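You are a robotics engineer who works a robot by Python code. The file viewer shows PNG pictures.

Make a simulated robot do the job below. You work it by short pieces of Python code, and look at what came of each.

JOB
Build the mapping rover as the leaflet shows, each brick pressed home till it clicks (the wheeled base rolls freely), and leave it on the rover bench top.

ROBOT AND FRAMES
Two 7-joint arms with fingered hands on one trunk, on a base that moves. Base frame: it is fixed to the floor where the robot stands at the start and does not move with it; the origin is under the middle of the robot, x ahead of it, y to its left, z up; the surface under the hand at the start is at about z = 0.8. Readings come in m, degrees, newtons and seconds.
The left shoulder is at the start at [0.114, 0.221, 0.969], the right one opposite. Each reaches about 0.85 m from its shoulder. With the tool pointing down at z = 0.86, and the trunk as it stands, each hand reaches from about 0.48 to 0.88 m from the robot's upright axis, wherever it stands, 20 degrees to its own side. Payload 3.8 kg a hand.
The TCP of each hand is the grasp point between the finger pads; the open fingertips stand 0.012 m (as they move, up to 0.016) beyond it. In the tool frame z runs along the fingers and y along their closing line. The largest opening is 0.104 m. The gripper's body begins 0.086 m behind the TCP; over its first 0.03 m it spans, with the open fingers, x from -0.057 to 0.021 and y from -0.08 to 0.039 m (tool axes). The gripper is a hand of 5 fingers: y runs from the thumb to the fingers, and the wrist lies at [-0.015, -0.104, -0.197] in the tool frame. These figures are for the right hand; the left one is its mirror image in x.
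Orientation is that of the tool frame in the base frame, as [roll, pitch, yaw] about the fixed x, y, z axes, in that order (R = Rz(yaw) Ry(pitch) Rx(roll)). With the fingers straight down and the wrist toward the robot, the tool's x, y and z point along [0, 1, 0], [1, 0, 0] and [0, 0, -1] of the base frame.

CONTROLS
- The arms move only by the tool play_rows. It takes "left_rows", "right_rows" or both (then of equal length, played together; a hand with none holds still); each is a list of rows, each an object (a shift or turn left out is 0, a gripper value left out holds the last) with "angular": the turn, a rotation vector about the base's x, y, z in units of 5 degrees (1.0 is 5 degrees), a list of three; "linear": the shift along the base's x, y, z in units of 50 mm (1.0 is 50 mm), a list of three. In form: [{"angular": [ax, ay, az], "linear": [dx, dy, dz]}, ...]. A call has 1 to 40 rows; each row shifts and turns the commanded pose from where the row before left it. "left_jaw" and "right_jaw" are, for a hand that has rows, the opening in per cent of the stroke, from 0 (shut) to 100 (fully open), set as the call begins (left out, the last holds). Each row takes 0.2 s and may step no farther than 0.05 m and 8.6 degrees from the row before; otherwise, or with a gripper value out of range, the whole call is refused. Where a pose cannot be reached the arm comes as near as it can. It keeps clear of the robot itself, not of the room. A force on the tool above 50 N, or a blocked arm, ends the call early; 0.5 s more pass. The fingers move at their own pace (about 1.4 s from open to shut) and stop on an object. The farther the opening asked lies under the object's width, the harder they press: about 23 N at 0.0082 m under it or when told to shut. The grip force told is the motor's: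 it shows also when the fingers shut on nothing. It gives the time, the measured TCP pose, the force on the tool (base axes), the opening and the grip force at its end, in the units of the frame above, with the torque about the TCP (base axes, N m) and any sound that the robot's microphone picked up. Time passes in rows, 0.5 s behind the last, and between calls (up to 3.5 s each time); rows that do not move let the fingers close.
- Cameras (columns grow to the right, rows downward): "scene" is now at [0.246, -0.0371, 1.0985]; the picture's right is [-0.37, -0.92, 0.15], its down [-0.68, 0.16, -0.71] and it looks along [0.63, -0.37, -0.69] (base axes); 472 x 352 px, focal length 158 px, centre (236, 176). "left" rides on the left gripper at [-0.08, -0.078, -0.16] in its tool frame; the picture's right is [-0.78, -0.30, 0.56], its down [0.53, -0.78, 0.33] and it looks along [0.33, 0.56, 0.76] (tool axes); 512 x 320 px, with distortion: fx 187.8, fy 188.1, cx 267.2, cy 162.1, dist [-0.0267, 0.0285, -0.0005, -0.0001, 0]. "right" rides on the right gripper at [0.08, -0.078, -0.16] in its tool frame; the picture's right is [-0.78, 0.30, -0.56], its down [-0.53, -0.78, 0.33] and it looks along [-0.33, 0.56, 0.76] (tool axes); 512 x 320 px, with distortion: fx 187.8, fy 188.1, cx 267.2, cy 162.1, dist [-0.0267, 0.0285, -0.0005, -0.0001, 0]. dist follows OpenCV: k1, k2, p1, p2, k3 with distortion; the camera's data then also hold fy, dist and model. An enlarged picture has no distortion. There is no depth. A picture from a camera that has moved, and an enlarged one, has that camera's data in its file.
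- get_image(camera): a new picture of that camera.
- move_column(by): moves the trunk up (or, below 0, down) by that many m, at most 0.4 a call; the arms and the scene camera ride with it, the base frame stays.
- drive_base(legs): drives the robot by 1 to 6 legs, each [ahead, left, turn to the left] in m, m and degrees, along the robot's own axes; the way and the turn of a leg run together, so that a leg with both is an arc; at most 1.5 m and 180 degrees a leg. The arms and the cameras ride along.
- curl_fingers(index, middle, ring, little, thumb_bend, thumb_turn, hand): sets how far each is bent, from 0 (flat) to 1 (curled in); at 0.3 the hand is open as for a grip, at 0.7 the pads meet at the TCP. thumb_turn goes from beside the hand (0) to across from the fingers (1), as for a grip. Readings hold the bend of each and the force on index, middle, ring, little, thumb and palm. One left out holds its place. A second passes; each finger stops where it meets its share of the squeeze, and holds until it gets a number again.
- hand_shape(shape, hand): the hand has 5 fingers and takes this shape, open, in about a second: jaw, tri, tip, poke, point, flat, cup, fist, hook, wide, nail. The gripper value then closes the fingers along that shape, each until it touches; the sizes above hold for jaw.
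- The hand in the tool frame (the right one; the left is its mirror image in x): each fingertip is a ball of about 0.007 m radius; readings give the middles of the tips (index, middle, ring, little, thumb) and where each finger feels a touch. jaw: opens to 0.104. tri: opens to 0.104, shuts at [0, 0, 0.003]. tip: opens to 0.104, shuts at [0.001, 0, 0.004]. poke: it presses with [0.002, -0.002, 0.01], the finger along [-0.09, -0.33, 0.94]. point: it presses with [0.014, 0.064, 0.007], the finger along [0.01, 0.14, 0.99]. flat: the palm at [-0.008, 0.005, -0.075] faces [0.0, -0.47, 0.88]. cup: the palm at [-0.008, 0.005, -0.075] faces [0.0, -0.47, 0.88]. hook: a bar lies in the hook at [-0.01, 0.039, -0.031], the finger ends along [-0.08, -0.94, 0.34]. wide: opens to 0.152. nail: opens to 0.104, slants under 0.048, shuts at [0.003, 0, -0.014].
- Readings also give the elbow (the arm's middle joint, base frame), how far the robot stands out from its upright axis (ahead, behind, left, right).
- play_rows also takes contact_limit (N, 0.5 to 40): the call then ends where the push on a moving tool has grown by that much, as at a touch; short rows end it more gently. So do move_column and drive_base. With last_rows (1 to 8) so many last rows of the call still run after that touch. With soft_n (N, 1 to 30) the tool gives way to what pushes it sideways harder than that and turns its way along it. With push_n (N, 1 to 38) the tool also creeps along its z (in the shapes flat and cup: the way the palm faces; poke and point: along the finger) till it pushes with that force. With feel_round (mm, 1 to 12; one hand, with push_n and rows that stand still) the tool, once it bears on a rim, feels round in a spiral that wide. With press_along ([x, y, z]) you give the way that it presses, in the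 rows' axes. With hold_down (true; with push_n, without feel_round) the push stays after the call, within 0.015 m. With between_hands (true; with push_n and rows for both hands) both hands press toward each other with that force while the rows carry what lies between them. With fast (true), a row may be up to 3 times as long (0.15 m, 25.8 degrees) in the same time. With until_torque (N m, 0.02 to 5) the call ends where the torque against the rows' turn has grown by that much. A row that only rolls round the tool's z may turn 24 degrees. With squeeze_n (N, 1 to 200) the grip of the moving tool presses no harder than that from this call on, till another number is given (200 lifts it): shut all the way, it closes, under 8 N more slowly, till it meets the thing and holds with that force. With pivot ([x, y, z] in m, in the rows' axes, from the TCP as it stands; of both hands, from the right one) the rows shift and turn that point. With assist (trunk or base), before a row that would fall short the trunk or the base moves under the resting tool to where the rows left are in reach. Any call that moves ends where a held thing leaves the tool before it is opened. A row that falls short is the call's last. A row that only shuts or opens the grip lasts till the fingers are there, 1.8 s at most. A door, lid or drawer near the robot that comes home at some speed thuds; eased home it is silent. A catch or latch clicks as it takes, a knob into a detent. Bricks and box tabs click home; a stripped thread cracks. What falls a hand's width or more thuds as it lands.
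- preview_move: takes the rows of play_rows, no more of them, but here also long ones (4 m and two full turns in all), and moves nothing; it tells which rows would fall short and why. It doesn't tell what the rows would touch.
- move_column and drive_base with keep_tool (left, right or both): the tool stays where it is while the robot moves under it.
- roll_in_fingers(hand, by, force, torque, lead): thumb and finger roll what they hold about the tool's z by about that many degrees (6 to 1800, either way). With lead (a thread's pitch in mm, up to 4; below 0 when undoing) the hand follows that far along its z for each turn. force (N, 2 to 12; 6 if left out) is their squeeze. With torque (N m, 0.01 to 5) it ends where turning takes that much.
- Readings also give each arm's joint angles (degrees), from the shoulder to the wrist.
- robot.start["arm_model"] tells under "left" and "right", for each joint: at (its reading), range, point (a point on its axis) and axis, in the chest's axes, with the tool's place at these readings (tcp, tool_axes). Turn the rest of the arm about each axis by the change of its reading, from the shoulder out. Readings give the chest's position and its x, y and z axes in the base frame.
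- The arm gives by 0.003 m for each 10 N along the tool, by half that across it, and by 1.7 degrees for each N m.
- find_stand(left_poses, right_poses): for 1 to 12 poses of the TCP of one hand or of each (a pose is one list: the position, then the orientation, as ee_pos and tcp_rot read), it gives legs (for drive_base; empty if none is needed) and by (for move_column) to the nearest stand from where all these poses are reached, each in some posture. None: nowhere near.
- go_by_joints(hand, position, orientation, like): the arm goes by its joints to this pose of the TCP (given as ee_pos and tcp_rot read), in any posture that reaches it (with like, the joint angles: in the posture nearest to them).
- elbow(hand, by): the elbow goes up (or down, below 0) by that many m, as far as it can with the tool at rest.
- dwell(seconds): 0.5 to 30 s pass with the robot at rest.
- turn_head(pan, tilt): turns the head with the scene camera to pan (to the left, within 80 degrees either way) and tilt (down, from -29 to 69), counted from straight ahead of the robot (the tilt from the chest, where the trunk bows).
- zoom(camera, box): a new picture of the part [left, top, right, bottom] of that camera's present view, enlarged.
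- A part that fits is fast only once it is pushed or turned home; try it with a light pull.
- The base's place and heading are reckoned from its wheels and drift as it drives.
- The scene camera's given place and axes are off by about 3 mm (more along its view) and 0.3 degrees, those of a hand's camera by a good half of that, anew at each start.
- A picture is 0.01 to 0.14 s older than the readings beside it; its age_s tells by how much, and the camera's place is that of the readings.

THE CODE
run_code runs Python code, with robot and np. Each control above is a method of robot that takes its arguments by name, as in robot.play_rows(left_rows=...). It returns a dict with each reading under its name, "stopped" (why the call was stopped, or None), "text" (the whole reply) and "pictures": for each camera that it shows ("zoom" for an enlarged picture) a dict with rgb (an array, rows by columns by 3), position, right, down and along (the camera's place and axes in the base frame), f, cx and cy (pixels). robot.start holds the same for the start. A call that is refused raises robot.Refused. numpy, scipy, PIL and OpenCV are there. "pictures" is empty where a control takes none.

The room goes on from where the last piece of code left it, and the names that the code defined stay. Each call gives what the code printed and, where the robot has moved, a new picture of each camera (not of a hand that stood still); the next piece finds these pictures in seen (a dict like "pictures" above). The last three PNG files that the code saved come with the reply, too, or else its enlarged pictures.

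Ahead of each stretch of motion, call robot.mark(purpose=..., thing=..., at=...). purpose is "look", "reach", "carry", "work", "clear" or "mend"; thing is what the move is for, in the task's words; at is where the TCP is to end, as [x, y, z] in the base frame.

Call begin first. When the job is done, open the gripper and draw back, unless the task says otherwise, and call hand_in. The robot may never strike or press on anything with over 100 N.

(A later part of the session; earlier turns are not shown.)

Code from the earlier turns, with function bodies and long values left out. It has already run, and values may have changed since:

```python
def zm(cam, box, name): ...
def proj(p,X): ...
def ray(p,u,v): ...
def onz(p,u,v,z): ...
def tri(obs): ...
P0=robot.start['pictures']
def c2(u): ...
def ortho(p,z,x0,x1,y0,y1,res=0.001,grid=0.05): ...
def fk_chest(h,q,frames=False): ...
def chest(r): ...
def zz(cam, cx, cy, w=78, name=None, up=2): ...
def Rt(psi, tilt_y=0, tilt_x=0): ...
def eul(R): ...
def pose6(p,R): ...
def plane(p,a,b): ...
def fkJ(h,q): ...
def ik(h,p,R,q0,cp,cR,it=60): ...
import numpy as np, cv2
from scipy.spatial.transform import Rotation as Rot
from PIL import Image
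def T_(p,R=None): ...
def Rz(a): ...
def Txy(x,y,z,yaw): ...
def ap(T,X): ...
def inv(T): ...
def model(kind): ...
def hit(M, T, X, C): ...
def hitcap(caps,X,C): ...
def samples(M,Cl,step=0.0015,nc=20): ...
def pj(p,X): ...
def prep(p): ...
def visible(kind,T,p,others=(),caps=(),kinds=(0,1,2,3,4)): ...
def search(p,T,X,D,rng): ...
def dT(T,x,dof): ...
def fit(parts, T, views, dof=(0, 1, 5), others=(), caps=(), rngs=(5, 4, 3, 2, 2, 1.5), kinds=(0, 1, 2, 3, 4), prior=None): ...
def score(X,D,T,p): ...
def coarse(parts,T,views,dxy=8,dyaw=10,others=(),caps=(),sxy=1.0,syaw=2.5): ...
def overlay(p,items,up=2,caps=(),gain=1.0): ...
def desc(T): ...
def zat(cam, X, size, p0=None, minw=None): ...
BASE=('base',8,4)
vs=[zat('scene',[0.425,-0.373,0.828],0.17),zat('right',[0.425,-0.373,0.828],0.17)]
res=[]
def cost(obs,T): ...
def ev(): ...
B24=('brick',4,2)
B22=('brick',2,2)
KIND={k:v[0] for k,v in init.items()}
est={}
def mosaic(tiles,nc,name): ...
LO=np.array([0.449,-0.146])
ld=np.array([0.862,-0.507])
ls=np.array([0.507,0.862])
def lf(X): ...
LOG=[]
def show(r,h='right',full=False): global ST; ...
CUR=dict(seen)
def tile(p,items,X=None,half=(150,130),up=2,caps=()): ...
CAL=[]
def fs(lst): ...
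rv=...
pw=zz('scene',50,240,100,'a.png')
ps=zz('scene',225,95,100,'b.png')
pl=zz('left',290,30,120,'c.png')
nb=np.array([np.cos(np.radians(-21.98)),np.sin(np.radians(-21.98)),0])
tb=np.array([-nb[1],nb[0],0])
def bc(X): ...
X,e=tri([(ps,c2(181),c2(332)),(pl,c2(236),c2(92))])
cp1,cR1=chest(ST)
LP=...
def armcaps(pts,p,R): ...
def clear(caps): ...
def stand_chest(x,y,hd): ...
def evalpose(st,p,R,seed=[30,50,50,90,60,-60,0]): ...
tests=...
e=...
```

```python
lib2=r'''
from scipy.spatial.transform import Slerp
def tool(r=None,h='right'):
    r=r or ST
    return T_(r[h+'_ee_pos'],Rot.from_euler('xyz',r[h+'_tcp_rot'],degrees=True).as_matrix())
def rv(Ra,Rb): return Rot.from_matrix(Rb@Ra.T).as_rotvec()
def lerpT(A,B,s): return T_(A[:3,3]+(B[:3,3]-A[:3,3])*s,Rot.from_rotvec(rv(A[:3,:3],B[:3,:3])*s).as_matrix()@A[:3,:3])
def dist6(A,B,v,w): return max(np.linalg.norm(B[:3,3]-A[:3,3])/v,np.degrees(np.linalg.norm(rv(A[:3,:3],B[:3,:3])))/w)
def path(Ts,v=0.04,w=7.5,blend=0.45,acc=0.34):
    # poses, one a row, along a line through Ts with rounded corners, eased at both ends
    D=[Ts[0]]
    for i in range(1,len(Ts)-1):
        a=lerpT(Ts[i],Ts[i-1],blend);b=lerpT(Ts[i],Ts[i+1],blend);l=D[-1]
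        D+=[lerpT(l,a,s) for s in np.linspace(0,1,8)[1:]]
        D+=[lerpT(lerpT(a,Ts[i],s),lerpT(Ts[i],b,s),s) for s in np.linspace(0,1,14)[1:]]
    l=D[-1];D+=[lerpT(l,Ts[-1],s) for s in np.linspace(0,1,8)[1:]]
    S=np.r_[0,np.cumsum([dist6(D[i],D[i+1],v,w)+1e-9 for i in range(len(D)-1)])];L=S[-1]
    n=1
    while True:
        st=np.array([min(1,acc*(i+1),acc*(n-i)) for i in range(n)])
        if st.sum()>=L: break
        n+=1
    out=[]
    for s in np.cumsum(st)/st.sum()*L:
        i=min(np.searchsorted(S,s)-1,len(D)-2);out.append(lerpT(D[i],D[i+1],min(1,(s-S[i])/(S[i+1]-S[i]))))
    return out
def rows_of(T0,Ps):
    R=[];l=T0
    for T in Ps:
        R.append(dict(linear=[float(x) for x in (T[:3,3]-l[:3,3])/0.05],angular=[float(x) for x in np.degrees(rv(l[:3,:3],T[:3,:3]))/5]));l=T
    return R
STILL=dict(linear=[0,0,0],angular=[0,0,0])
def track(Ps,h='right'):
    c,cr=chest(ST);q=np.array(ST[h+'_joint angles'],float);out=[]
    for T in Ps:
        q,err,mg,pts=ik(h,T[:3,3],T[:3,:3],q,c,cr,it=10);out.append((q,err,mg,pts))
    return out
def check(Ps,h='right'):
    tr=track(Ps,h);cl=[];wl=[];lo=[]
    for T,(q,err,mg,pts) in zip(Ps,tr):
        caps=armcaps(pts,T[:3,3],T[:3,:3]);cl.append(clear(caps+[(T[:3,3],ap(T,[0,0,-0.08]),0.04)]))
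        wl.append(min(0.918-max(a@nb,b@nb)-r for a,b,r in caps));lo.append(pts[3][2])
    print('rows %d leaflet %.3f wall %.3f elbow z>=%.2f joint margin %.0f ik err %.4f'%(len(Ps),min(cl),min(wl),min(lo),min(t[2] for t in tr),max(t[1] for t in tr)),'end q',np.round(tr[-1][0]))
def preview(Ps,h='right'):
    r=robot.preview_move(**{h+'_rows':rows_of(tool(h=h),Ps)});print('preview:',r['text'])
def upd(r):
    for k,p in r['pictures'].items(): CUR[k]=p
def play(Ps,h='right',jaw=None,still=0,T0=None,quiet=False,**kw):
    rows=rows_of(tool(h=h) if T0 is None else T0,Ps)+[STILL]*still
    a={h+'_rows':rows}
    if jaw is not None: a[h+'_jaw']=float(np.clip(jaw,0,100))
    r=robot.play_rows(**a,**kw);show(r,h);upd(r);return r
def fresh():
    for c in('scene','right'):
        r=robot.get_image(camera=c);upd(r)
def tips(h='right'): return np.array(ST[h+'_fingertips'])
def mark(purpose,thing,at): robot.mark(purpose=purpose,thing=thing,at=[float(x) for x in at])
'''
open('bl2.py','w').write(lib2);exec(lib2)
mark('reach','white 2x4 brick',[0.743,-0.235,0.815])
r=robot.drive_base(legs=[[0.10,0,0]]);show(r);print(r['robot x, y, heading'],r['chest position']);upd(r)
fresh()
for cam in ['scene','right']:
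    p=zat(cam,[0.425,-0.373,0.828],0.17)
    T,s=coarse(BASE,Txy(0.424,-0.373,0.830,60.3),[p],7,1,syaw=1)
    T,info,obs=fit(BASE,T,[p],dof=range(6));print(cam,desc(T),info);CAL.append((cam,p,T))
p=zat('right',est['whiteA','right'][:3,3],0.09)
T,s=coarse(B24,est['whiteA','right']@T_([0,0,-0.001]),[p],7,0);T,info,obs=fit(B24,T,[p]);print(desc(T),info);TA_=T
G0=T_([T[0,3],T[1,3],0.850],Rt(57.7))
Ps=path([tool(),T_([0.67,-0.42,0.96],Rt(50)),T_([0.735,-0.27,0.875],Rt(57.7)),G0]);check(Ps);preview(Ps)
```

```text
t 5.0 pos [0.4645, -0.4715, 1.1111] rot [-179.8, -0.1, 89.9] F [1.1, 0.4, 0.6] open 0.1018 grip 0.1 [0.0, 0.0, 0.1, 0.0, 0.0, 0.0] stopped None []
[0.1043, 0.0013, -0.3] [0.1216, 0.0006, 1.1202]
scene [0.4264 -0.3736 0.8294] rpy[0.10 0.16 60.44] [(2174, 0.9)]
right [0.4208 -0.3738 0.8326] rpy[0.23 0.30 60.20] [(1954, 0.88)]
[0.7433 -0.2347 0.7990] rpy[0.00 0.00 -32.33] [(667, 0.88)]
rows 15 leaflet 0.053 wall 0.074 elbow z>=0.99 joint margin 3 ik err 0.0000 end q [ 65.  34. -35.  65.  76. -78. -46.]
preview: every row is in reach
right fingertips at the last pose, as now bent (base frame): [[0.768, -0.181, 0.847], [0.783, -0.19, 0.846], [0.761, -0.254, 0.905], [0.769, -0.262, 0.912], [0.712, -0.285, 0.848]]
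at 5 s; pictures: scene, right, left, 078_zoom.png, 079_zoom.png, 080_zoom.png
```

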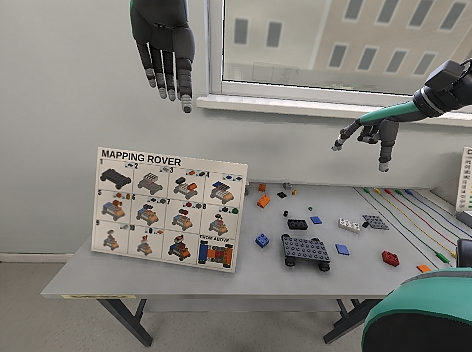

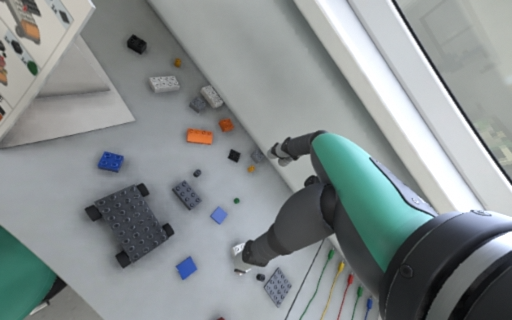

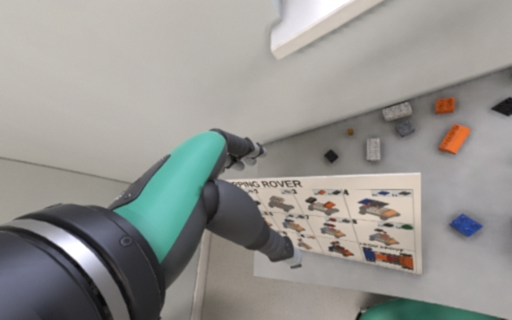

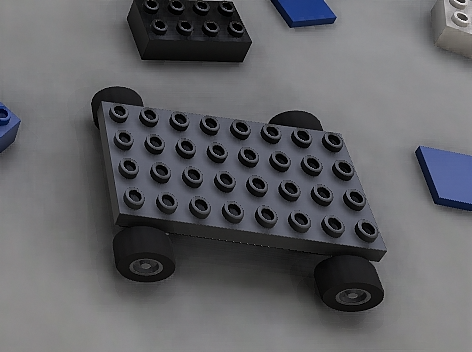

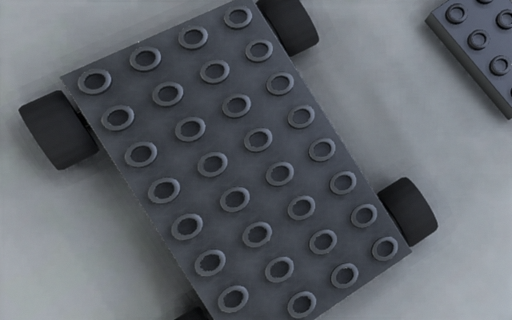

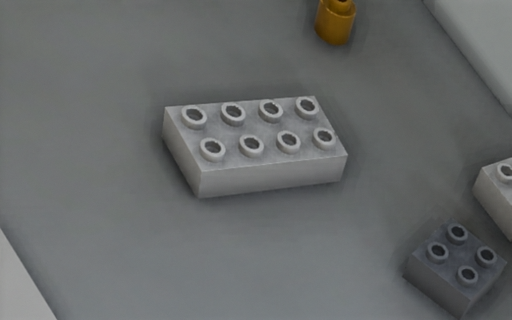

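```python
r=play(Ps,jaw=47);print(r['right_fingertips'],r['right_joint angles'],r['right_elbow'],r['chest position'],r['pictures'].keys())
fresh()
def fcaps(h='right',r0=0.0095):
    # rough capsules of the fingers, to mask them in fits
    T=tool(h=h);tp=tips(h);out=[]
    for i in(0,1):
        t=tp[i];out.append((ap(T,t),ap(T,t+[0,0.016,-0.022]),r0));out.append((ap(T,t+[0,0.016,-0.022]),ap(T,[t[0],0.03,-0.08]),r0+0.002))
    t=tp[4];out.append((ap(T,t),ap(T,t+[0,-0.014,-0.025]),r0+0.001));out.append((ap(T,t+[0,-0.014,-0.025]),ap(T,[0,-0.04,-0.09]),r0+0.005))
    return out
def drawtips(im,p,up=2,h='right'):
    T=tool(h=h)
    for i in(0,1,4):
        X=ap(T,tips(h)[i]);u,v=(pj(p,X)+0.5)*up-0.5;rr=p['f']*0.007/((X-p['position'])@p['along'])*up
        cv2.circle(im,(int(round(u)),int(round(v))),int(round(rr)),(255,255,0),1)
    return im
p=zat('right',TA_[:3,3]+[0,0,0.03],0.13)
T,s=coarse(B24,TA_,[p],7,0,caps=fcaps());T,info,obs=fit(B24,T,[p],caps=fcaps());print(desc(T),info)
T6,info,obs=fit(B24,T,[p],dof=range(6),caps=fcaps());print(desc(T6),info)
Image.fromarray(drawtips(overlay(p,[(B24,T6)],3,fcaps(),1.3),p,3)).save('a.png');CAL.append(('right',p,T6))
```

```text
t 8.6 pos [0.7438, -0.2344, 0.8495] rot [-180.0, 0.2, 147.6] F [-0.8, 0.6, -0.4] open 0.0483 grip 0.1 [0.0, 0.1, 0.1, 0.0, 0.0, 0.0] stopped None ["right joints allow a turn about the tool's z of: [170.0, -30.0]"]
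[[0.0091, 0.031, 0.005], [-0.0087, 0.0312, 0.0042], [-0.0252, -0.0068, -0.0551], [-0.0361, -0.0082, -0.0625], [0.0002, -0.032, 0.003]] [64.2, 33.5, -32.6, 65.8, 73.7, -78.7, -46.0] [0.3817, -0.3711, 0.9824] [0.1227, -0.0001, 1.1178] dict_keys([])
[0.7473 -0.2277 0.7990] rpy[0.00 0.00 -32.33] [(648, 0.0)]
[0.7473 -0.2277 0.7990] rpy[0.00 0.00 -32.33] [(648, 0.0)]
at 9 s; pictures: scene, right, a.png
```

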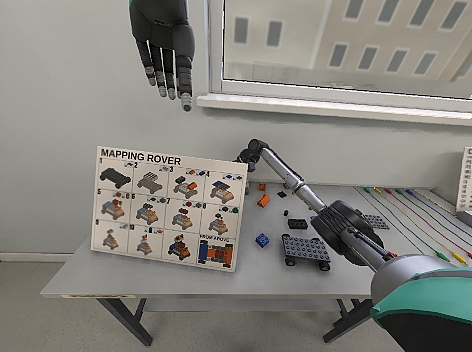

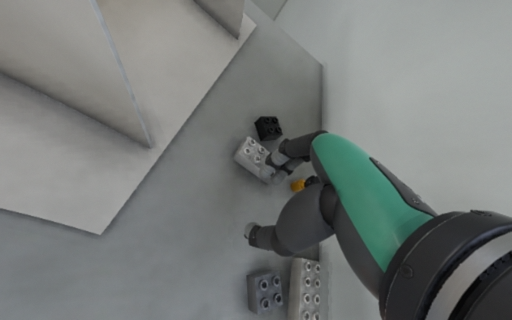

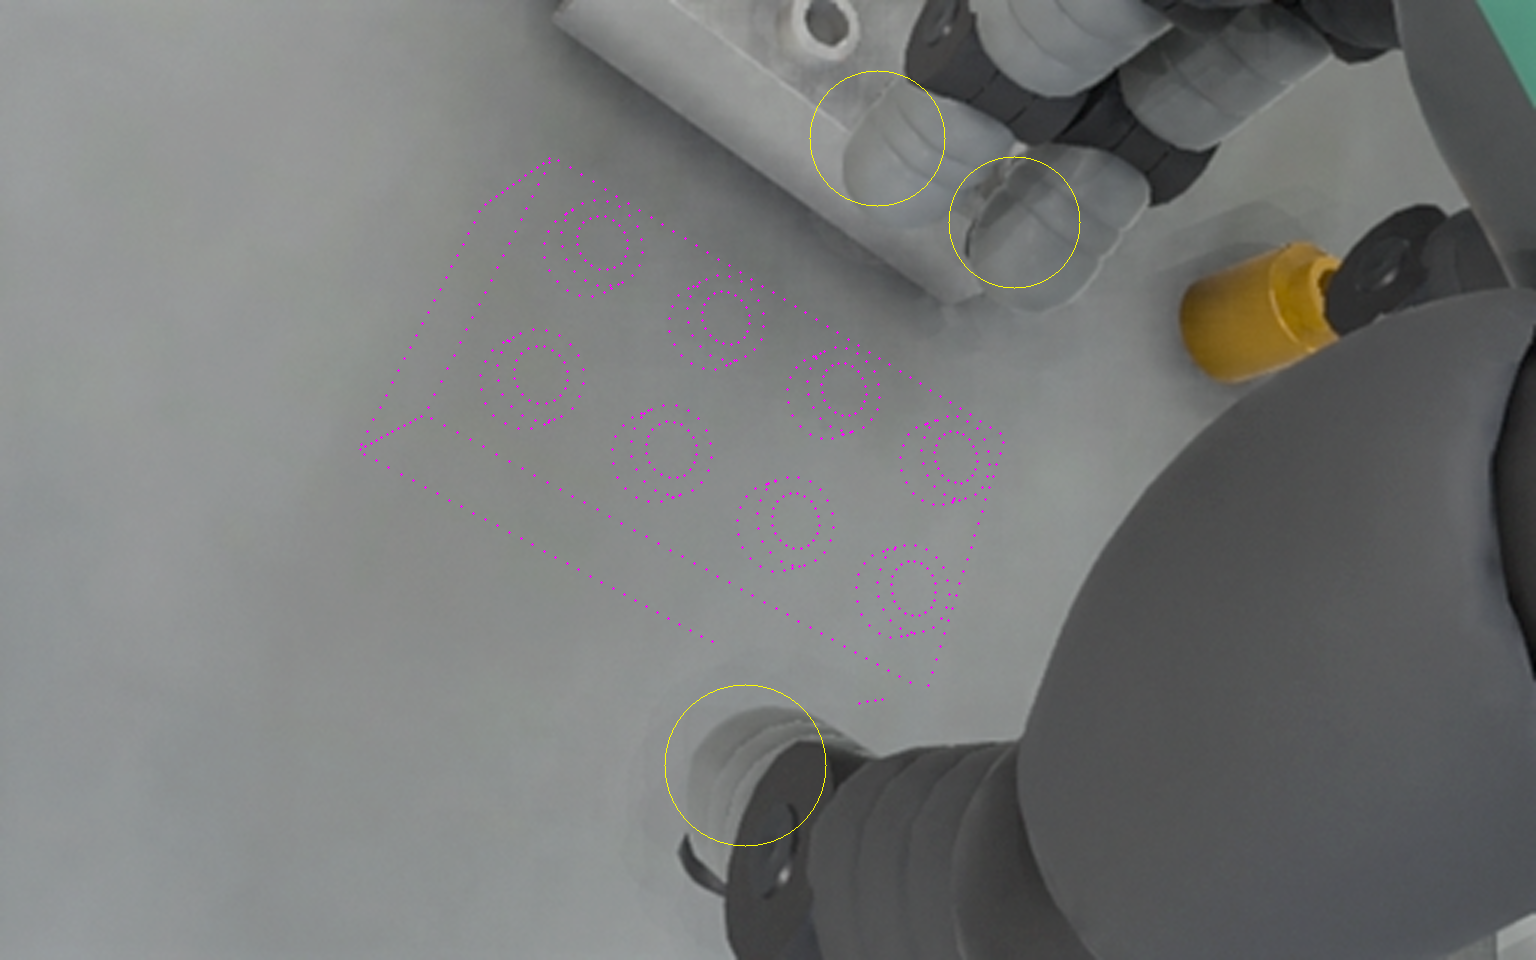

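```python
print(LOG[-1]['text'])
r=robot.get_image(camera='left');upd(r);print(r['pictures'].keys())
print({k:v for k,v in CUR['right'].items() if k!='rgb'})
print('cam in tool',ap(inv(tool()),CUR['right']['position']))
pl=zz('left',375,140,130,'b.png')
p=zz('right',275,170,150,'a.png')
Image.fromarray(ortho(CUR['right'],0.799,0.6,0.95,-0.45,0.05,0.0006,0.05)).save('c.png')
```

```text
t: 8.6
left_ee_pos: [0.592, -0.0737, 1.2168]
left_tcp_rot: [-179.8, -0.1, 90.0]
left_ft_force: [0.1, 0.3, -0.7]
left_torque: [-0.01, 0.01, 0.0]
left_opening: 0.1037
left_finger_force: 0.0
left_shape: jaw
left_bend: [0.3, 0.3, 0.3, 0.3, 0.3, 0.97]
left_finger forces: [0.0, 0.0, 0.0, 0.0, 0.0, 0.1]
left_fingertips: [[-0.006, 0.0579, 0.0025], [0.0107, 0.0595, 0.0045], [0.0282, 0.0602, -0.0005], [0.0437, 0.0572, -0.0188], [0.0003, -0.0593, 0.0017]]
left_joint angles: [118.3, 0.7, -56.5, 76.1, 60.9, -115.3, 62.9]
left_elbow: [0.4356, 0.2005, 1.2174]
right_ee_pos: [0.7438, -0.2344, 0.8495]
right_tcp_rot: [-180.0, 0.2, 147.6]
right_ft_force: [-0.8, 0.6, -0.4]
right_torque: [-0.01, 0.04, 0.0]
right_opening: 0.0483
right_finger_force: 0.1
right_shape: tri
right_bend: [0.51, 0.51, 0.95, 0.96, 0.52, 1.0]
right_finger forces: [0.0, 0.1, 0.1, 0.0, 0.0, 0.0]
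right_fingertips: [[0.0091, 0.031, 0.005], [-0.0087, 0.0312, 0.0042], [-0.0252, -0.0068, -0.0551], [-0.0361, -0.0082, -0.0625], [0.0002, -0.032, 0.003]]
right_joint angles: [64.2, 33.5, -32.6, 65.8, 73.7, -78.7, -46.0]
right_elbow: [0.3817, -0.3711, 0.9824]
right joints allow a turn about the tool's z of: [170.0, -30.0]
trunk travel left (down, up): [-0.195, 0.262]
robot x, y, heading: [0.1042, 0.0013, -0.3]
stands out: [0.709, 0.357, 0.296, 0.442]
chest position: [0.1227, -0.0001, 1.1178]
chest axes: [[0.9834, -0.0019, -0.1813], [0.0019, 1.0, 0.0001], [0.1813, -0.0005, 0.9834]]
head pan, tilt: [-23.6, 24.1]
dict_keys(['left'])
{'position': array([ 0.6352, -0.2573,  1.0092]), 'right': array([ 0.8128, -0.1663,  0.5583]), 'down': array([ 0.0354, -0.9425, -0.3324]), 'along': array([ 0.5815,  0.2899, -0.7602]), 'f': 187.8, 'cx': 267.2, 'cy': 162.1, 'fy': 188.1, 'dist': array([-0.0267,  0.0285, -0.0005, -0.0001,  0.    ]), 'model': 'radial', 'age_s': 0.024}
cam in tool [ 0.0789 -0.0775 -0.16  ]
at 9 s; pictures: b.png, a.png, c.png
```

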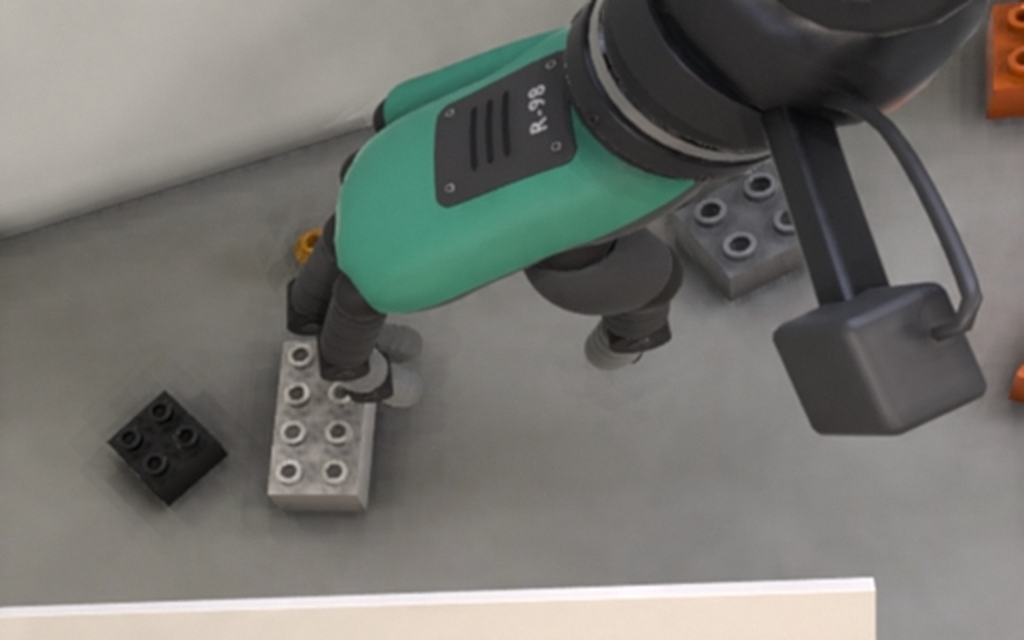

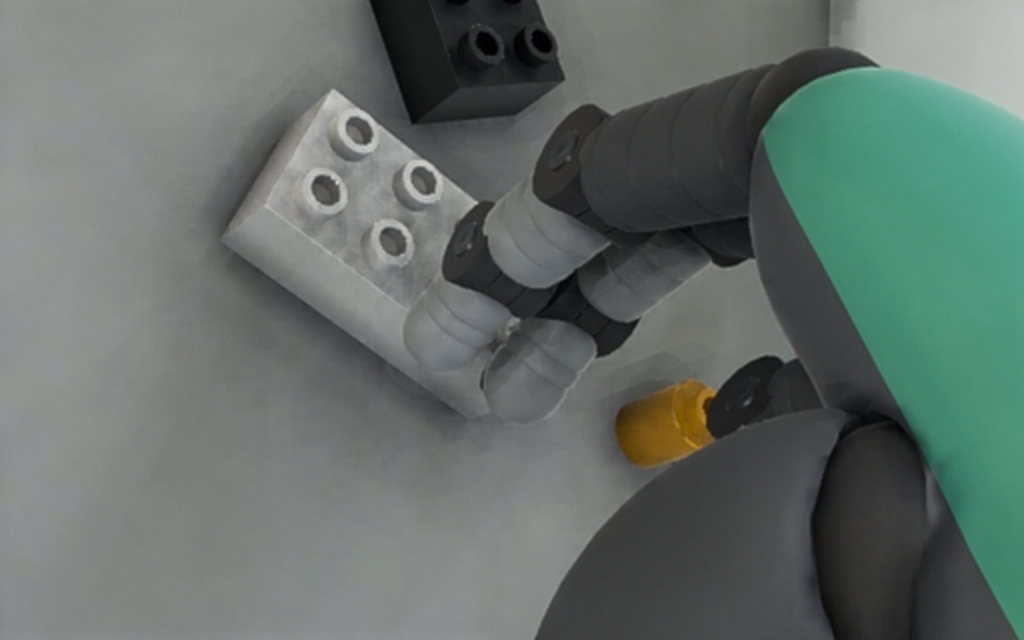

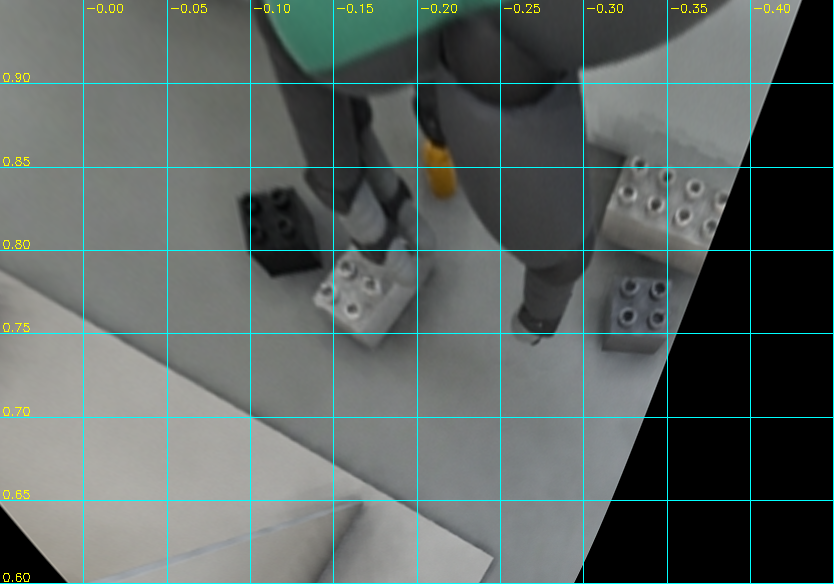

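```python
pr=CUR['right']
for uv in [(150,147),(120,70),(94,2),(0,69),(75,108)]:
    o,d=ray(pr,*uv);s_=(0.084-(o[:2]-LO)@ls)/(d[:2]@ls);print(uv,lf(o+d*s_))
tiles=[]
T0=Txy(0.773,-0.178,0.799,-42)
pa=zat('right',T0[:3,3],0.1);pb=zat('left',T0[:3,3],0.1)
for p in (pa,pb):
    T,s=coarse(B24,T0,[p],10,6,caps=fcaps(),sxy=1.5,syaw=2);T,info,obs=fit(B24,T,[p],caps=fcaps());print(p['cam'],desc(T),info);tiles.append(tile(p,[(B24,T)],half=(250,200),caps=fcaps()))
    if p is pa: TA_=T
for n in ['black22','yel2','greyA','whiteB']:
    k=KIND[n];T0=est[n,'right'].copy();T0[2,3]=0.799
    p=zat('right',T0[:3,3],0.09)
    T,s=coarse(k,T0,[p],12 if n=='black22' else 6,15 if n=='black22' else 0,caps=fcaps(),sxy=1.5,syaw=3);T,info,obs=fit(k,T,[p],dof=(0,1) if k[1]==1 else (0,1,5),caps=fcaps());print(n,desc(T),info,'was',desc(T0));tiles.append(tile(p,[(k,T)],half=(250,200),caps=fcaps()))
    est[n,'right2']=T
mosaic(tiles,3,'a.png')
```

```text
(150, 147) [0.1821 0.084  0.7985]
(120, 70) [0.1565 0.084  0.8867]
(94, 2) [0.1481 0.084  0.9215]
(0, 69) [0.0729 0.084  0.8004]
(75, 108) [0.1158 0.084  0.7974]
right [0.7750 -0.1800 0.7990] rpy[0.00 0.00 -35.55] [(352, 0.8)]
left [0.7727 -0.1747 0.7990] rpy[0.00 0.00 -35.34] [(517, 0.83)]
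black22 [0.8021 -0.1262 0.7990] rpy[0.00 0.00 11.02] [(377, 0.84)] was [0.8000 -0.1251 0.7990] rpy[0.00 0.00 11.12]
yel2 [0.8385 -0.2166 0.7990] rpy[0.00 0.00 0.00] [(135, 0.51)] was [0.8369 -0.2156 0.7990] rpy[0.00 0.00 0.00]
greyA [0.7545 -0.3279 0.7990] rpy[0.00 0.00 -4.14] [(384, 0.72)] was [0.7506 -0.3281 0.7990] rpy[0.00 0.00 -4.12]
whiteB [0.8113 -0.3449 0.7990] rpy[0.00 0.00 -112.07] [(456, 0.75)] was [0.8073 -0.3449 0.7990] rpy[0.00 0.00 -111.98]
at 9 s; pictures: a.png
```

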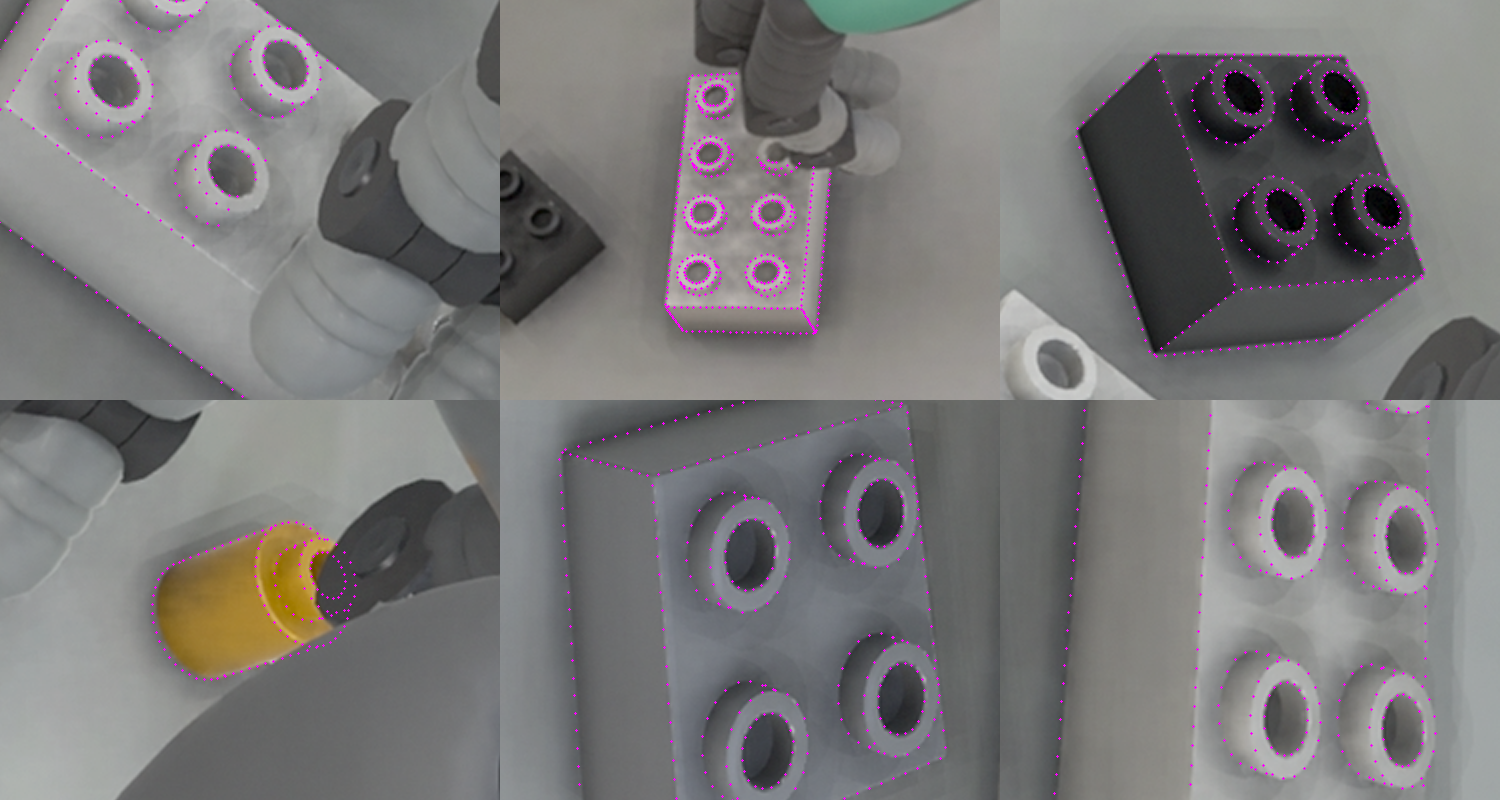

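```python
lib3=r'''
CORR={c:np.zeros(6) for c in('scene','right','left')}   # mm, deg, in the camera's own axes
def corr(p,c=None):
    raw=p.get('raw') or {k:np.array(p[k],float) for k in('position','right','down','along')}
    c=CORR[p['cam']] if c is None else c
    R=np.stack([raw['right'],raw['down'],raw['along']],1);U,_,V=np.linalg.svd(R);R=U@V
    q=dict(p);q['raw']=raw;q['position']=raw['position']+R@c[:3]*1e-3
    R2=R@Rot.from_rotvec(np.radians(c[3:])).as_matrix();q['right'],q['down'],q['along']=R2.T
    return q
def light(p): return {k:v for k,v in p.items() if k not in('rgb','g','gx','gy')}
OBS=[]
def addobs(obj,kind,T,p,stand,dofz=True,caps=(),others=(),ground=True):
    # T: pose fitted in this picture alone; kept as a quadratic form in the camera's frame
    T,info,obs=fit(kind,T,[p],dof=range(6),caps=caps,others=others,rngs=(2,1.5),prior=np.array([0,0,.05,.3,.3,0]))
    X=np.vstack([o[1] for o in obs]);q=np.vstack([o[2] for o in obs]);n=np.vstack([o[3] for o in obs]);w=np.concatenate([o[4] for o in obs])
    r=((pj(p,ap(T,X))-q)*n).sum(1);ok=np.where((abs(r)<1.0)&(w>0.3))[0];ok=ok[::max(1,len(ok)//160)]
    OBS.append(dict(obj=obj,p=light(p),X=X[ok],q=q[ok],n=n[ok],stand=stand,T=T,ground=ground));return T,info
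def addpt(obj,T,p,cam,stand):
    p=light(p);p['cam']=cam;p.pop('dist',None);p['f']=p['f']*6;X=np.array([[0,0,0.014]]*8);q=pj(p,ap(T,X))
    OBS.append(dict(obj=obj,p=p,X=X,q=q,n=np.array([[1.,0],[0,1]]*4),stand=stand,T=T,ground=True))
def BA(verbose=True):
    from scipy.sparse import lil_matrix
    objs=sorted({o['obj'] for o in OBS});stands=sorted({o['stand'] for o in OBS})
    shots=sorted({(o['p']['cam'],)+tuple(np.round((o['p'].get('raw') or o['p'])['position'],3)) for o in OBS})
    T0={n:[o['T'] for o in OBS if o['obj']==n][0] for n in objs};cams=['scene','right','left']
    i0=20;i1=i0+3*len(objs);i2=i1+3*len(stands);N=i2+6*len(shots)
    idx=[(cams.index(o['p']['cam']),objs.index(o['obj']),stands.index(o['stand']),shots.index((o['p']['cam'],)+tuple(np.round((o['p'].get('raw') or o['p'])['position'],3)))) for o in OBS]
    def opose(x,j,o):
        v=x[i0+3*j:i0+3*j+3];T=T0[o['obj']];ya=np.degrees(np.arctan2(T[1,0],T[0,0]))
        return Txy(T[0,3]+v[0]*1e-3,T[1,3]+v[1]*1e-3,0.799+x[18]*1e-3+(0 if o['ground'] else 0.033+x[19]*1e-3),ya+v[2])
    def res(x,parts=False):
        out=[]
        for o,(c,j,s,k) in zip(OBS,idx):
            p=corr(o['p'],x[6*c:6*c+6]+x[i2+6*k:i2+6*k+6]);v=x[i1+3*s:i1+3*s+3]
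            T=Txy(v[0]*1e-3,v[1]*1e-3,0,v[2])@opose(x,j,o)
            out.append(((pj(p,ap(T,o['X']))-o['q'])*o['n']).sum(1)/1.0)
        if parts: return out
        sg=np.r_[[3,3,4,.3,.3,.3],[2,2,2.5,.2,.2,.2]*2,5,5,[50,50,20]*len(objs),[.01,.01,.001],[1.5,1.5,.15]*(len(stands)-1),[.3,.3,.3,.06,.06,.06]*len(shots)]
        return np.concatenate(out+[x/sg])
    m=sum(len(o['X']) for o in OBS);S=lil_matrix((m+N,N),dtype=int);a=0
    for o,(c,j,s,k) in zip(OBS,idx):
        b=a+len(o['X'])
        for lo,n_ in[(6*c,6),(18,2),(i0+3*j,3),(i1+3*s,3),(i2+6*k,6)]: S[a:b,lo:lo+n_]=1
        a=b
    for i in range(N): S[m+i,i]=1
    from scipy.optimize._numdiff import approx_derivative
    x=np.zeros(N)
    for it in range(4):
        J=approx_derivative(res,x,method='2-point',abs_step=1e-3,sparsity=S).toarray();x=x-np.linalg.lstsq(J,res(x),rcond=None)[0]
    sd=np.sqrt(np.diag(np.linalg.inv(J.T@J)))
    for c,n in enumerate(cams): CORR[n]=x[6*c:6*c+6].copy()
    out={o['obj']:opose(x,j,o) for o,(c,j,s,k) in zip(OBS,idx)}
    if verbose:
        for c,n in enumerate(cams): print(n,np.round(CORR[n],2),'+-',np.round(sd[6*c:6*c+6],2))
        print('table z %.4f +-%.1f deck %.4f'%(0.799+x[18]*1e-3,sd[18],0.033+x[19]*1e-3),'stands',np.round(x[i1:i2],2))
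        print('rms',[round(float(np.sqrt(np.mean(r**2))),2) for r in res(x,True)])
        print('shot noise',np.round(np.sqrt(np.mean(x[i2:].reshape(-1,6)**2,0)),3))
    return out,0.799+x[18]*1e-3,0.033+x[19]*1e-3
def zat(cam,X,size):
    p0=CUR[cam]; u,v=proj(p0,X); W,H=(472,352) if cam=='scene' else (512,320)
    pts=proj(p0,np.array(X)+size/2*np.array([p0['right'],-p0['right'],p0['down'],-p0['down']]))
    w=max(np.ptp(pts[:,0]),np.ptp(pts[:,1])*W/H*0.75,W/6)
    p=dict(zz(cam,u,v,min(w,W))); p['cam']=cam; return corr(p)
'''
open('bl3.py','w').write(lib3);exec(lib3)
for p,T in zip(vs,res): addobs('rover0',BASE,T,p,0,ground=False)
for (cam,p,T),st in zip(CAL[:4],[0,0,1,1]): addobs('rover0',BASE,T,p,st,ground=False)
for n in ['greyA','whiteB']: addpt(n,est[n,'right'],P0['right'],'right',0)
for n in ['black22','greyA','whiteB']:
    p=zat('right',est[n,'right2'][:3,3]+[0,0,.01],0.09);print(n,addobs(n,KIND[n],est[n,'right2'],p,1,caps=fcaps())[1])
addobs('whiteA',B24,TA_,pa,1,caps=fcaps());addobs('whiteA',B24,Txy(0.7727,-0.1747,0.799,-35.34),pb,1,caps=fcaps())
p=zat('left',est['black22','right2'][:3,3],0.09);T,s=coarse(B22,est['black22','right2'],[p],8,0);T,_,_=fit(B22,T,[p]);print(addobs('black22',B22,T,p,1)[1])
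for n in ['slope','orange','blue']:
    k=KIND[n];T0=est[n,'right'];p=zat('scene',T0[:3,3],0.09);T,s=coarse(k,T_([0.004,0,-0.0038])@T0,[p],6,0);T,info,_=fit(k,T,[p]);print(n,desc(T),addobs(n,k,T,p,1)[1]);addpt(n,T0,P0['right'],'right',0)
PO,ZTAB,DECK=BA()
for n in PO: print(n,desc(PO[n]))
p=zat('right',tool()[:3,3],0.13);Image.fromarray(drawtips(overlay(p,[(B24,PO['whiteA'])],2,fcaps(),1.3),p,2)).save('a.png')
```

```text
black22 [(378, 0.94)]
greyA [(384, 0.83)]
whiteB [(473, 0.74)]
[(387, 0.79)]
slope [0.6722 -0.3815 0.7962] rpy[0.00 0.00 -149.31] [(469, 0.74)]
orange [0.7567 -0.4237 0.7962] rpy[0.00 0.00 -36.67] [(374, 0.93)]
blue [0.5087 -0.2735 0.7962] rpy[0.00 0.00 17.32] [(386, 0.97)]
scene [-0.76  0.55 -2.87  0.04  0.06  0.19] +- [1.15 1.27 1.09 0.08 0.12 0.1 ]
right [-0.57 -1.66  2.51  0.12 -0.19 -0.02] +- [1.05 1.02 1.25 0.08 0.07 0.1 ]
left [-0.8  -2.81 -2.37  0.    0.04  0.18] +- [1.42 1.4  1.37 0.13 0.13 0.13]
table z 0.7962 +-1.4 deck 0.0342 stands [ 0.    0.    0.   -0.24 -0.73 -0.01]
rms [0.29, 0.34, 0.27, 0.35, 0.28, 0.39, 0.07, 0.08, 0.44, 0.39, 0.34, 0.37, 0.38, 0.4, 0.35, 0.14, 0.32, 0.13, 0.28, 0.27]
shot noise [0.137 0.07  0.102 0.023 0.042 0.028]
rover0 [0.4241 -0.3714 0.8304] rpy[0.00 0.00 60.36]
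greyA [0.7556 -0.3242 0.7962] rpy[0.00 0.00 -3.92]
whiteB [0.8125 -0.3409 0.7962] rpy[0.00 0.00 -111.89]
black22 [0.8029 -0.1215 0.7962] rpy[0.00 0.00 11.02]
whiteA [0.7758 -0.1756 0.7962] rpy[0.00 0.00 -35.54]
slope [0.6707 -0.3790 0.7962] rpy[0.00 0.00 -149.60]
orange [0.7551 -0.4213 0.7962] rpy[0.00 0.00 -36.83]
blue [0.5071 -0.2703 0.7962] rpy[0.00 0.00 17.05]
at 9 s; pictures: a.png
```

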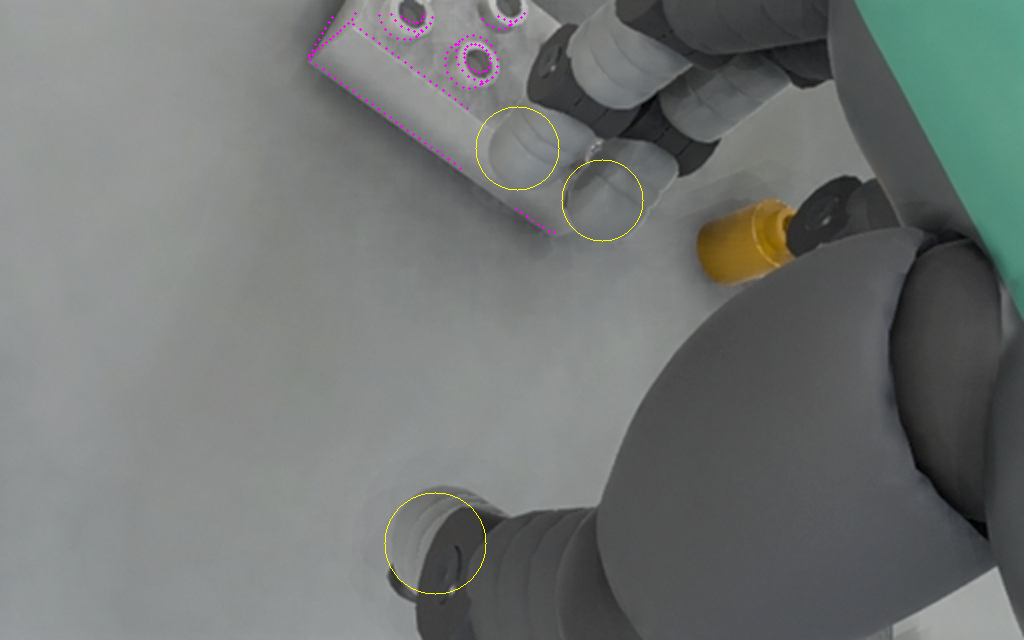

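```python
def yawof(T): return float(np.degrees(np.arctan2(T[1,0],T[0,0])))
def gpose(Tp,psi,z,off=(0,0)):
    R=Rt(psi);return T_(np.array([Tp[0,3],Tp[1,3],z])+R@[off[0],off[1],0],R)
TA_=PO['whiteA'];psi=yawof(TA_)+90
G1=gpose(TA_,psi,0.838,(-0.006,0))
mark('reach','white 2x4 brick',gpose(TA_,psi,0.813,(-0.006,0))[:3,3])
Ps=path([tool(),gpose(TA_,psi,0.853,(-0.006,0)),G1],v=0.012,blend=0.3);check(Ps)
r=play(Ps,jaw=40);print(tips(),desc(G1));fresh()
def meas(kind,T0,cams=('right',),dof=(0,1,5),dxy=4,dyaw=0,size=0.1,others=(),name='a.png',caps=None,prior=None,extra=()):
    caps=fcaps() if caps is None else caps
    vw=[zat(c,T0[:3,3]+[0,0,0.012],size) for c in cams]
    T=coarse(kind,T0,vw,dxy,dyaw,others,caps)[0] if dxy else T0
    T,info,obs=fit(kind,T,vw,dof=dof,others=others,caps=caps,prior=prior);print('fit',desc(T),info)
    if name: mosaic([drawtips(overlay(p,[(kind,T)]+list(extra),2,caps,1.3),p)[:640,:944] for p in vw],len(vw),name)
    return T,vw
TA_,vw=meas(B24,TA_);print('in tool',desc(inv(tool())@TA_))
```

```text
rows 9 leaflet 0.028 wall 0.065 elbow z>=0.98 joint margin 36 ik err 0.0000 end q [ 70.  24. -37.  55.  69. -74. -43.]
t 10.9 pos [0.7823, -0.1799, 0.838] rot [-179.8, -0.3, 144.4] F [-0.2, -0.5, -0.4] open 0.0413 grip 0.1 [0.1, 0.1, 0.0, 0.1, 0.1, 0.0] stopped None ["right joints allow a turn about the tool's z of: [140.0, -20.0]"]
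[[ 0.0096  0.0284  0.0038]
 [-0.0073  0.0281  0.004 ]
 [-0.0254 -0.0067 -0.0549]
 [-0.0361 -0.0082 -0.0625]
 [-0.0003 -0.0292  0.0029]] [0.7807 -0.1791 0.8380] rpy[180.00 0.00 144.46]
fit [0.7767 -0.1781 0.7962] rpy[0.00 0.00 -35.56] [(599, 0.8)]
in tool [0.0054 -0.0017 0.0419] rpy[-179.80 0.30 179.96]
at 11 s; pictures: scene, right, a.png
```

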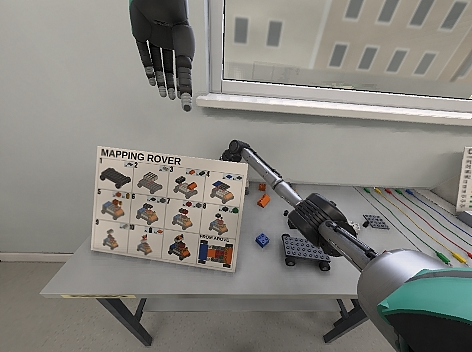

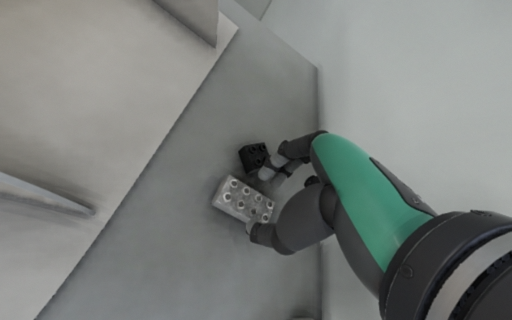

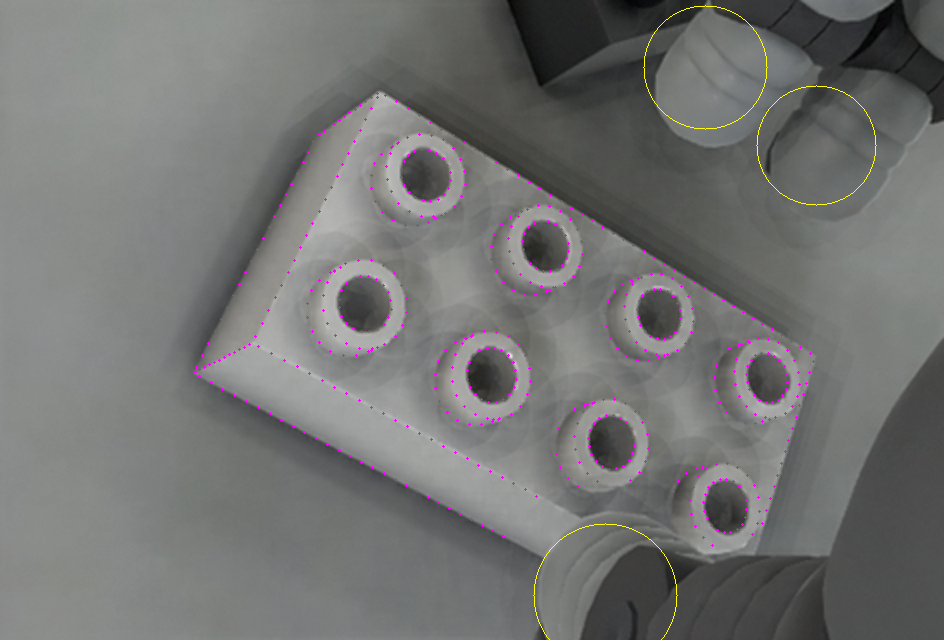

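```python
for i in range(3):
    r=robot.get_image(camera='right');p=r['pictures']['right']
    if i==0: print(r.keys())
    if 'right_ee_pos' in r:
        Tt=tool(r);print(r['t'],r['right_ee_pos'],r['right_tcp_rot'],r['right_joint angles'],'cam',p['position'],ap(inv(Tt),p['position']),Tt[:3,:3].T@p['along'],Tt[:3,:3].T@p['right'])
    else: print(p['position'],ap(inv(tool()),p['position']),tool()[:3,:3].T@p['along'])
print(ST['right_ee_pos'],ST['right_tcp_rot'],ST['right_joint angles'])
for n in ['greyA','black22']:
    T,vw=meas(KIND[n],PO[n],name='a.png');print(n,(T[:3,3]-PO[n][:3,3])*1e3)
```

```text
dict_keys(['stopped', 'text', 'taken', 'pictures'])
[ 0.6733 -0.1974  0.9987] [ 0.0793 -0.0782 -0.16  ] [-0.3336  0.5562  0.7613]
[ 0.6733 -0.1974  0.9987] [ 0.0793 -0.0782 -0.16  ] [-0.3336  0.5562  0.7613]
[ 0.6733 -0.1974  0.9987] [ 0.0793 -0.0782 -0.16  ] [-0.3336  0.5562  0.7613]
[0.7823, -0.1799, 0.838] [-179.8, -0.3, 144.4] [70.0, 23.4, -36.1, 54.1, 68.3, -74.2, -43.4]
Traceback (most recent call last):
  File "code29", line 10, in <module>
    T,vw=meas(KIND[n],PO[n],name='a.png');print(n,(T[:3,3]-PO[n][:3,3])*1e3)
         ~~~~^^^^^^^^^^^^^^^^^^^^^^^^^^^^
  File "code28", line 14, in meas
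    T,info,obs=fit(kind,T,vw,dof=dof,others=others,caps=caps,prior=prior);print('fit',desc(T),info)
               ~~~^^^^^^^^^^^^^^^^^^^^^^^^^^^^^^^^^^^^^^^^^^^^^^^^^^^^^^^
ValueError: need at least one array to concatenate
at 11 s; pictures: 113_zoom.png
```

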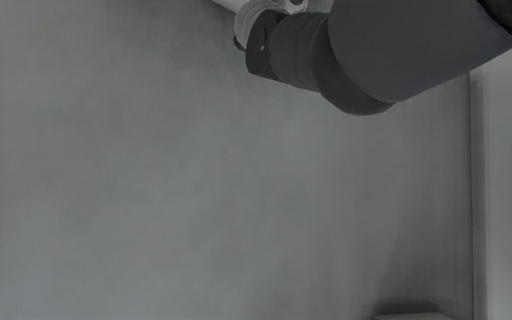

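```python
T,vw=meas(B22,PO['black22'],name='b.png');print((T[:3,3]-PO['black22'][:3,3])*1e3)
upd(robot.get_image(camera='left'))
T,vw=meas(B24,PO['whiteA'],cams=('left',),name='a.png');print((T[:3,3]-PO['whiteA'][:3,3])*1e3)
T,vw=meas(B22,PO['black22'],cams=('left',),name=None);print((T[:3,3]-PO['black22'][:3,3])*1e3)
T,vw=meas(B24,TA_,name=None,dof=range(6),dxy=0)
```

```text
fit [0.8036 -0.1239 0.7962] rpy[0.00 0.00 11.19] [(264, 0.83)]
[ 0.7084 -2.4543  0.    ]
fit [0.7756 -0.1765 0.7962] rpy[0.00 0.00 -35.58] [(632, 0.8)]
[-0.2267 -0.8912  0.    ]
fit [0.8025 -0.1223 0.7962] rpy[0.00 0.00 10.79] [(338, 0.73)]
[-0.4314 -0.7757  0.    ]
fit [0.7764 -0.1781 0.7968] rpy[0.28 -0.18 -35.55] [(597, 0.84)]
at 11 s; pictures: b.png, a.png
```

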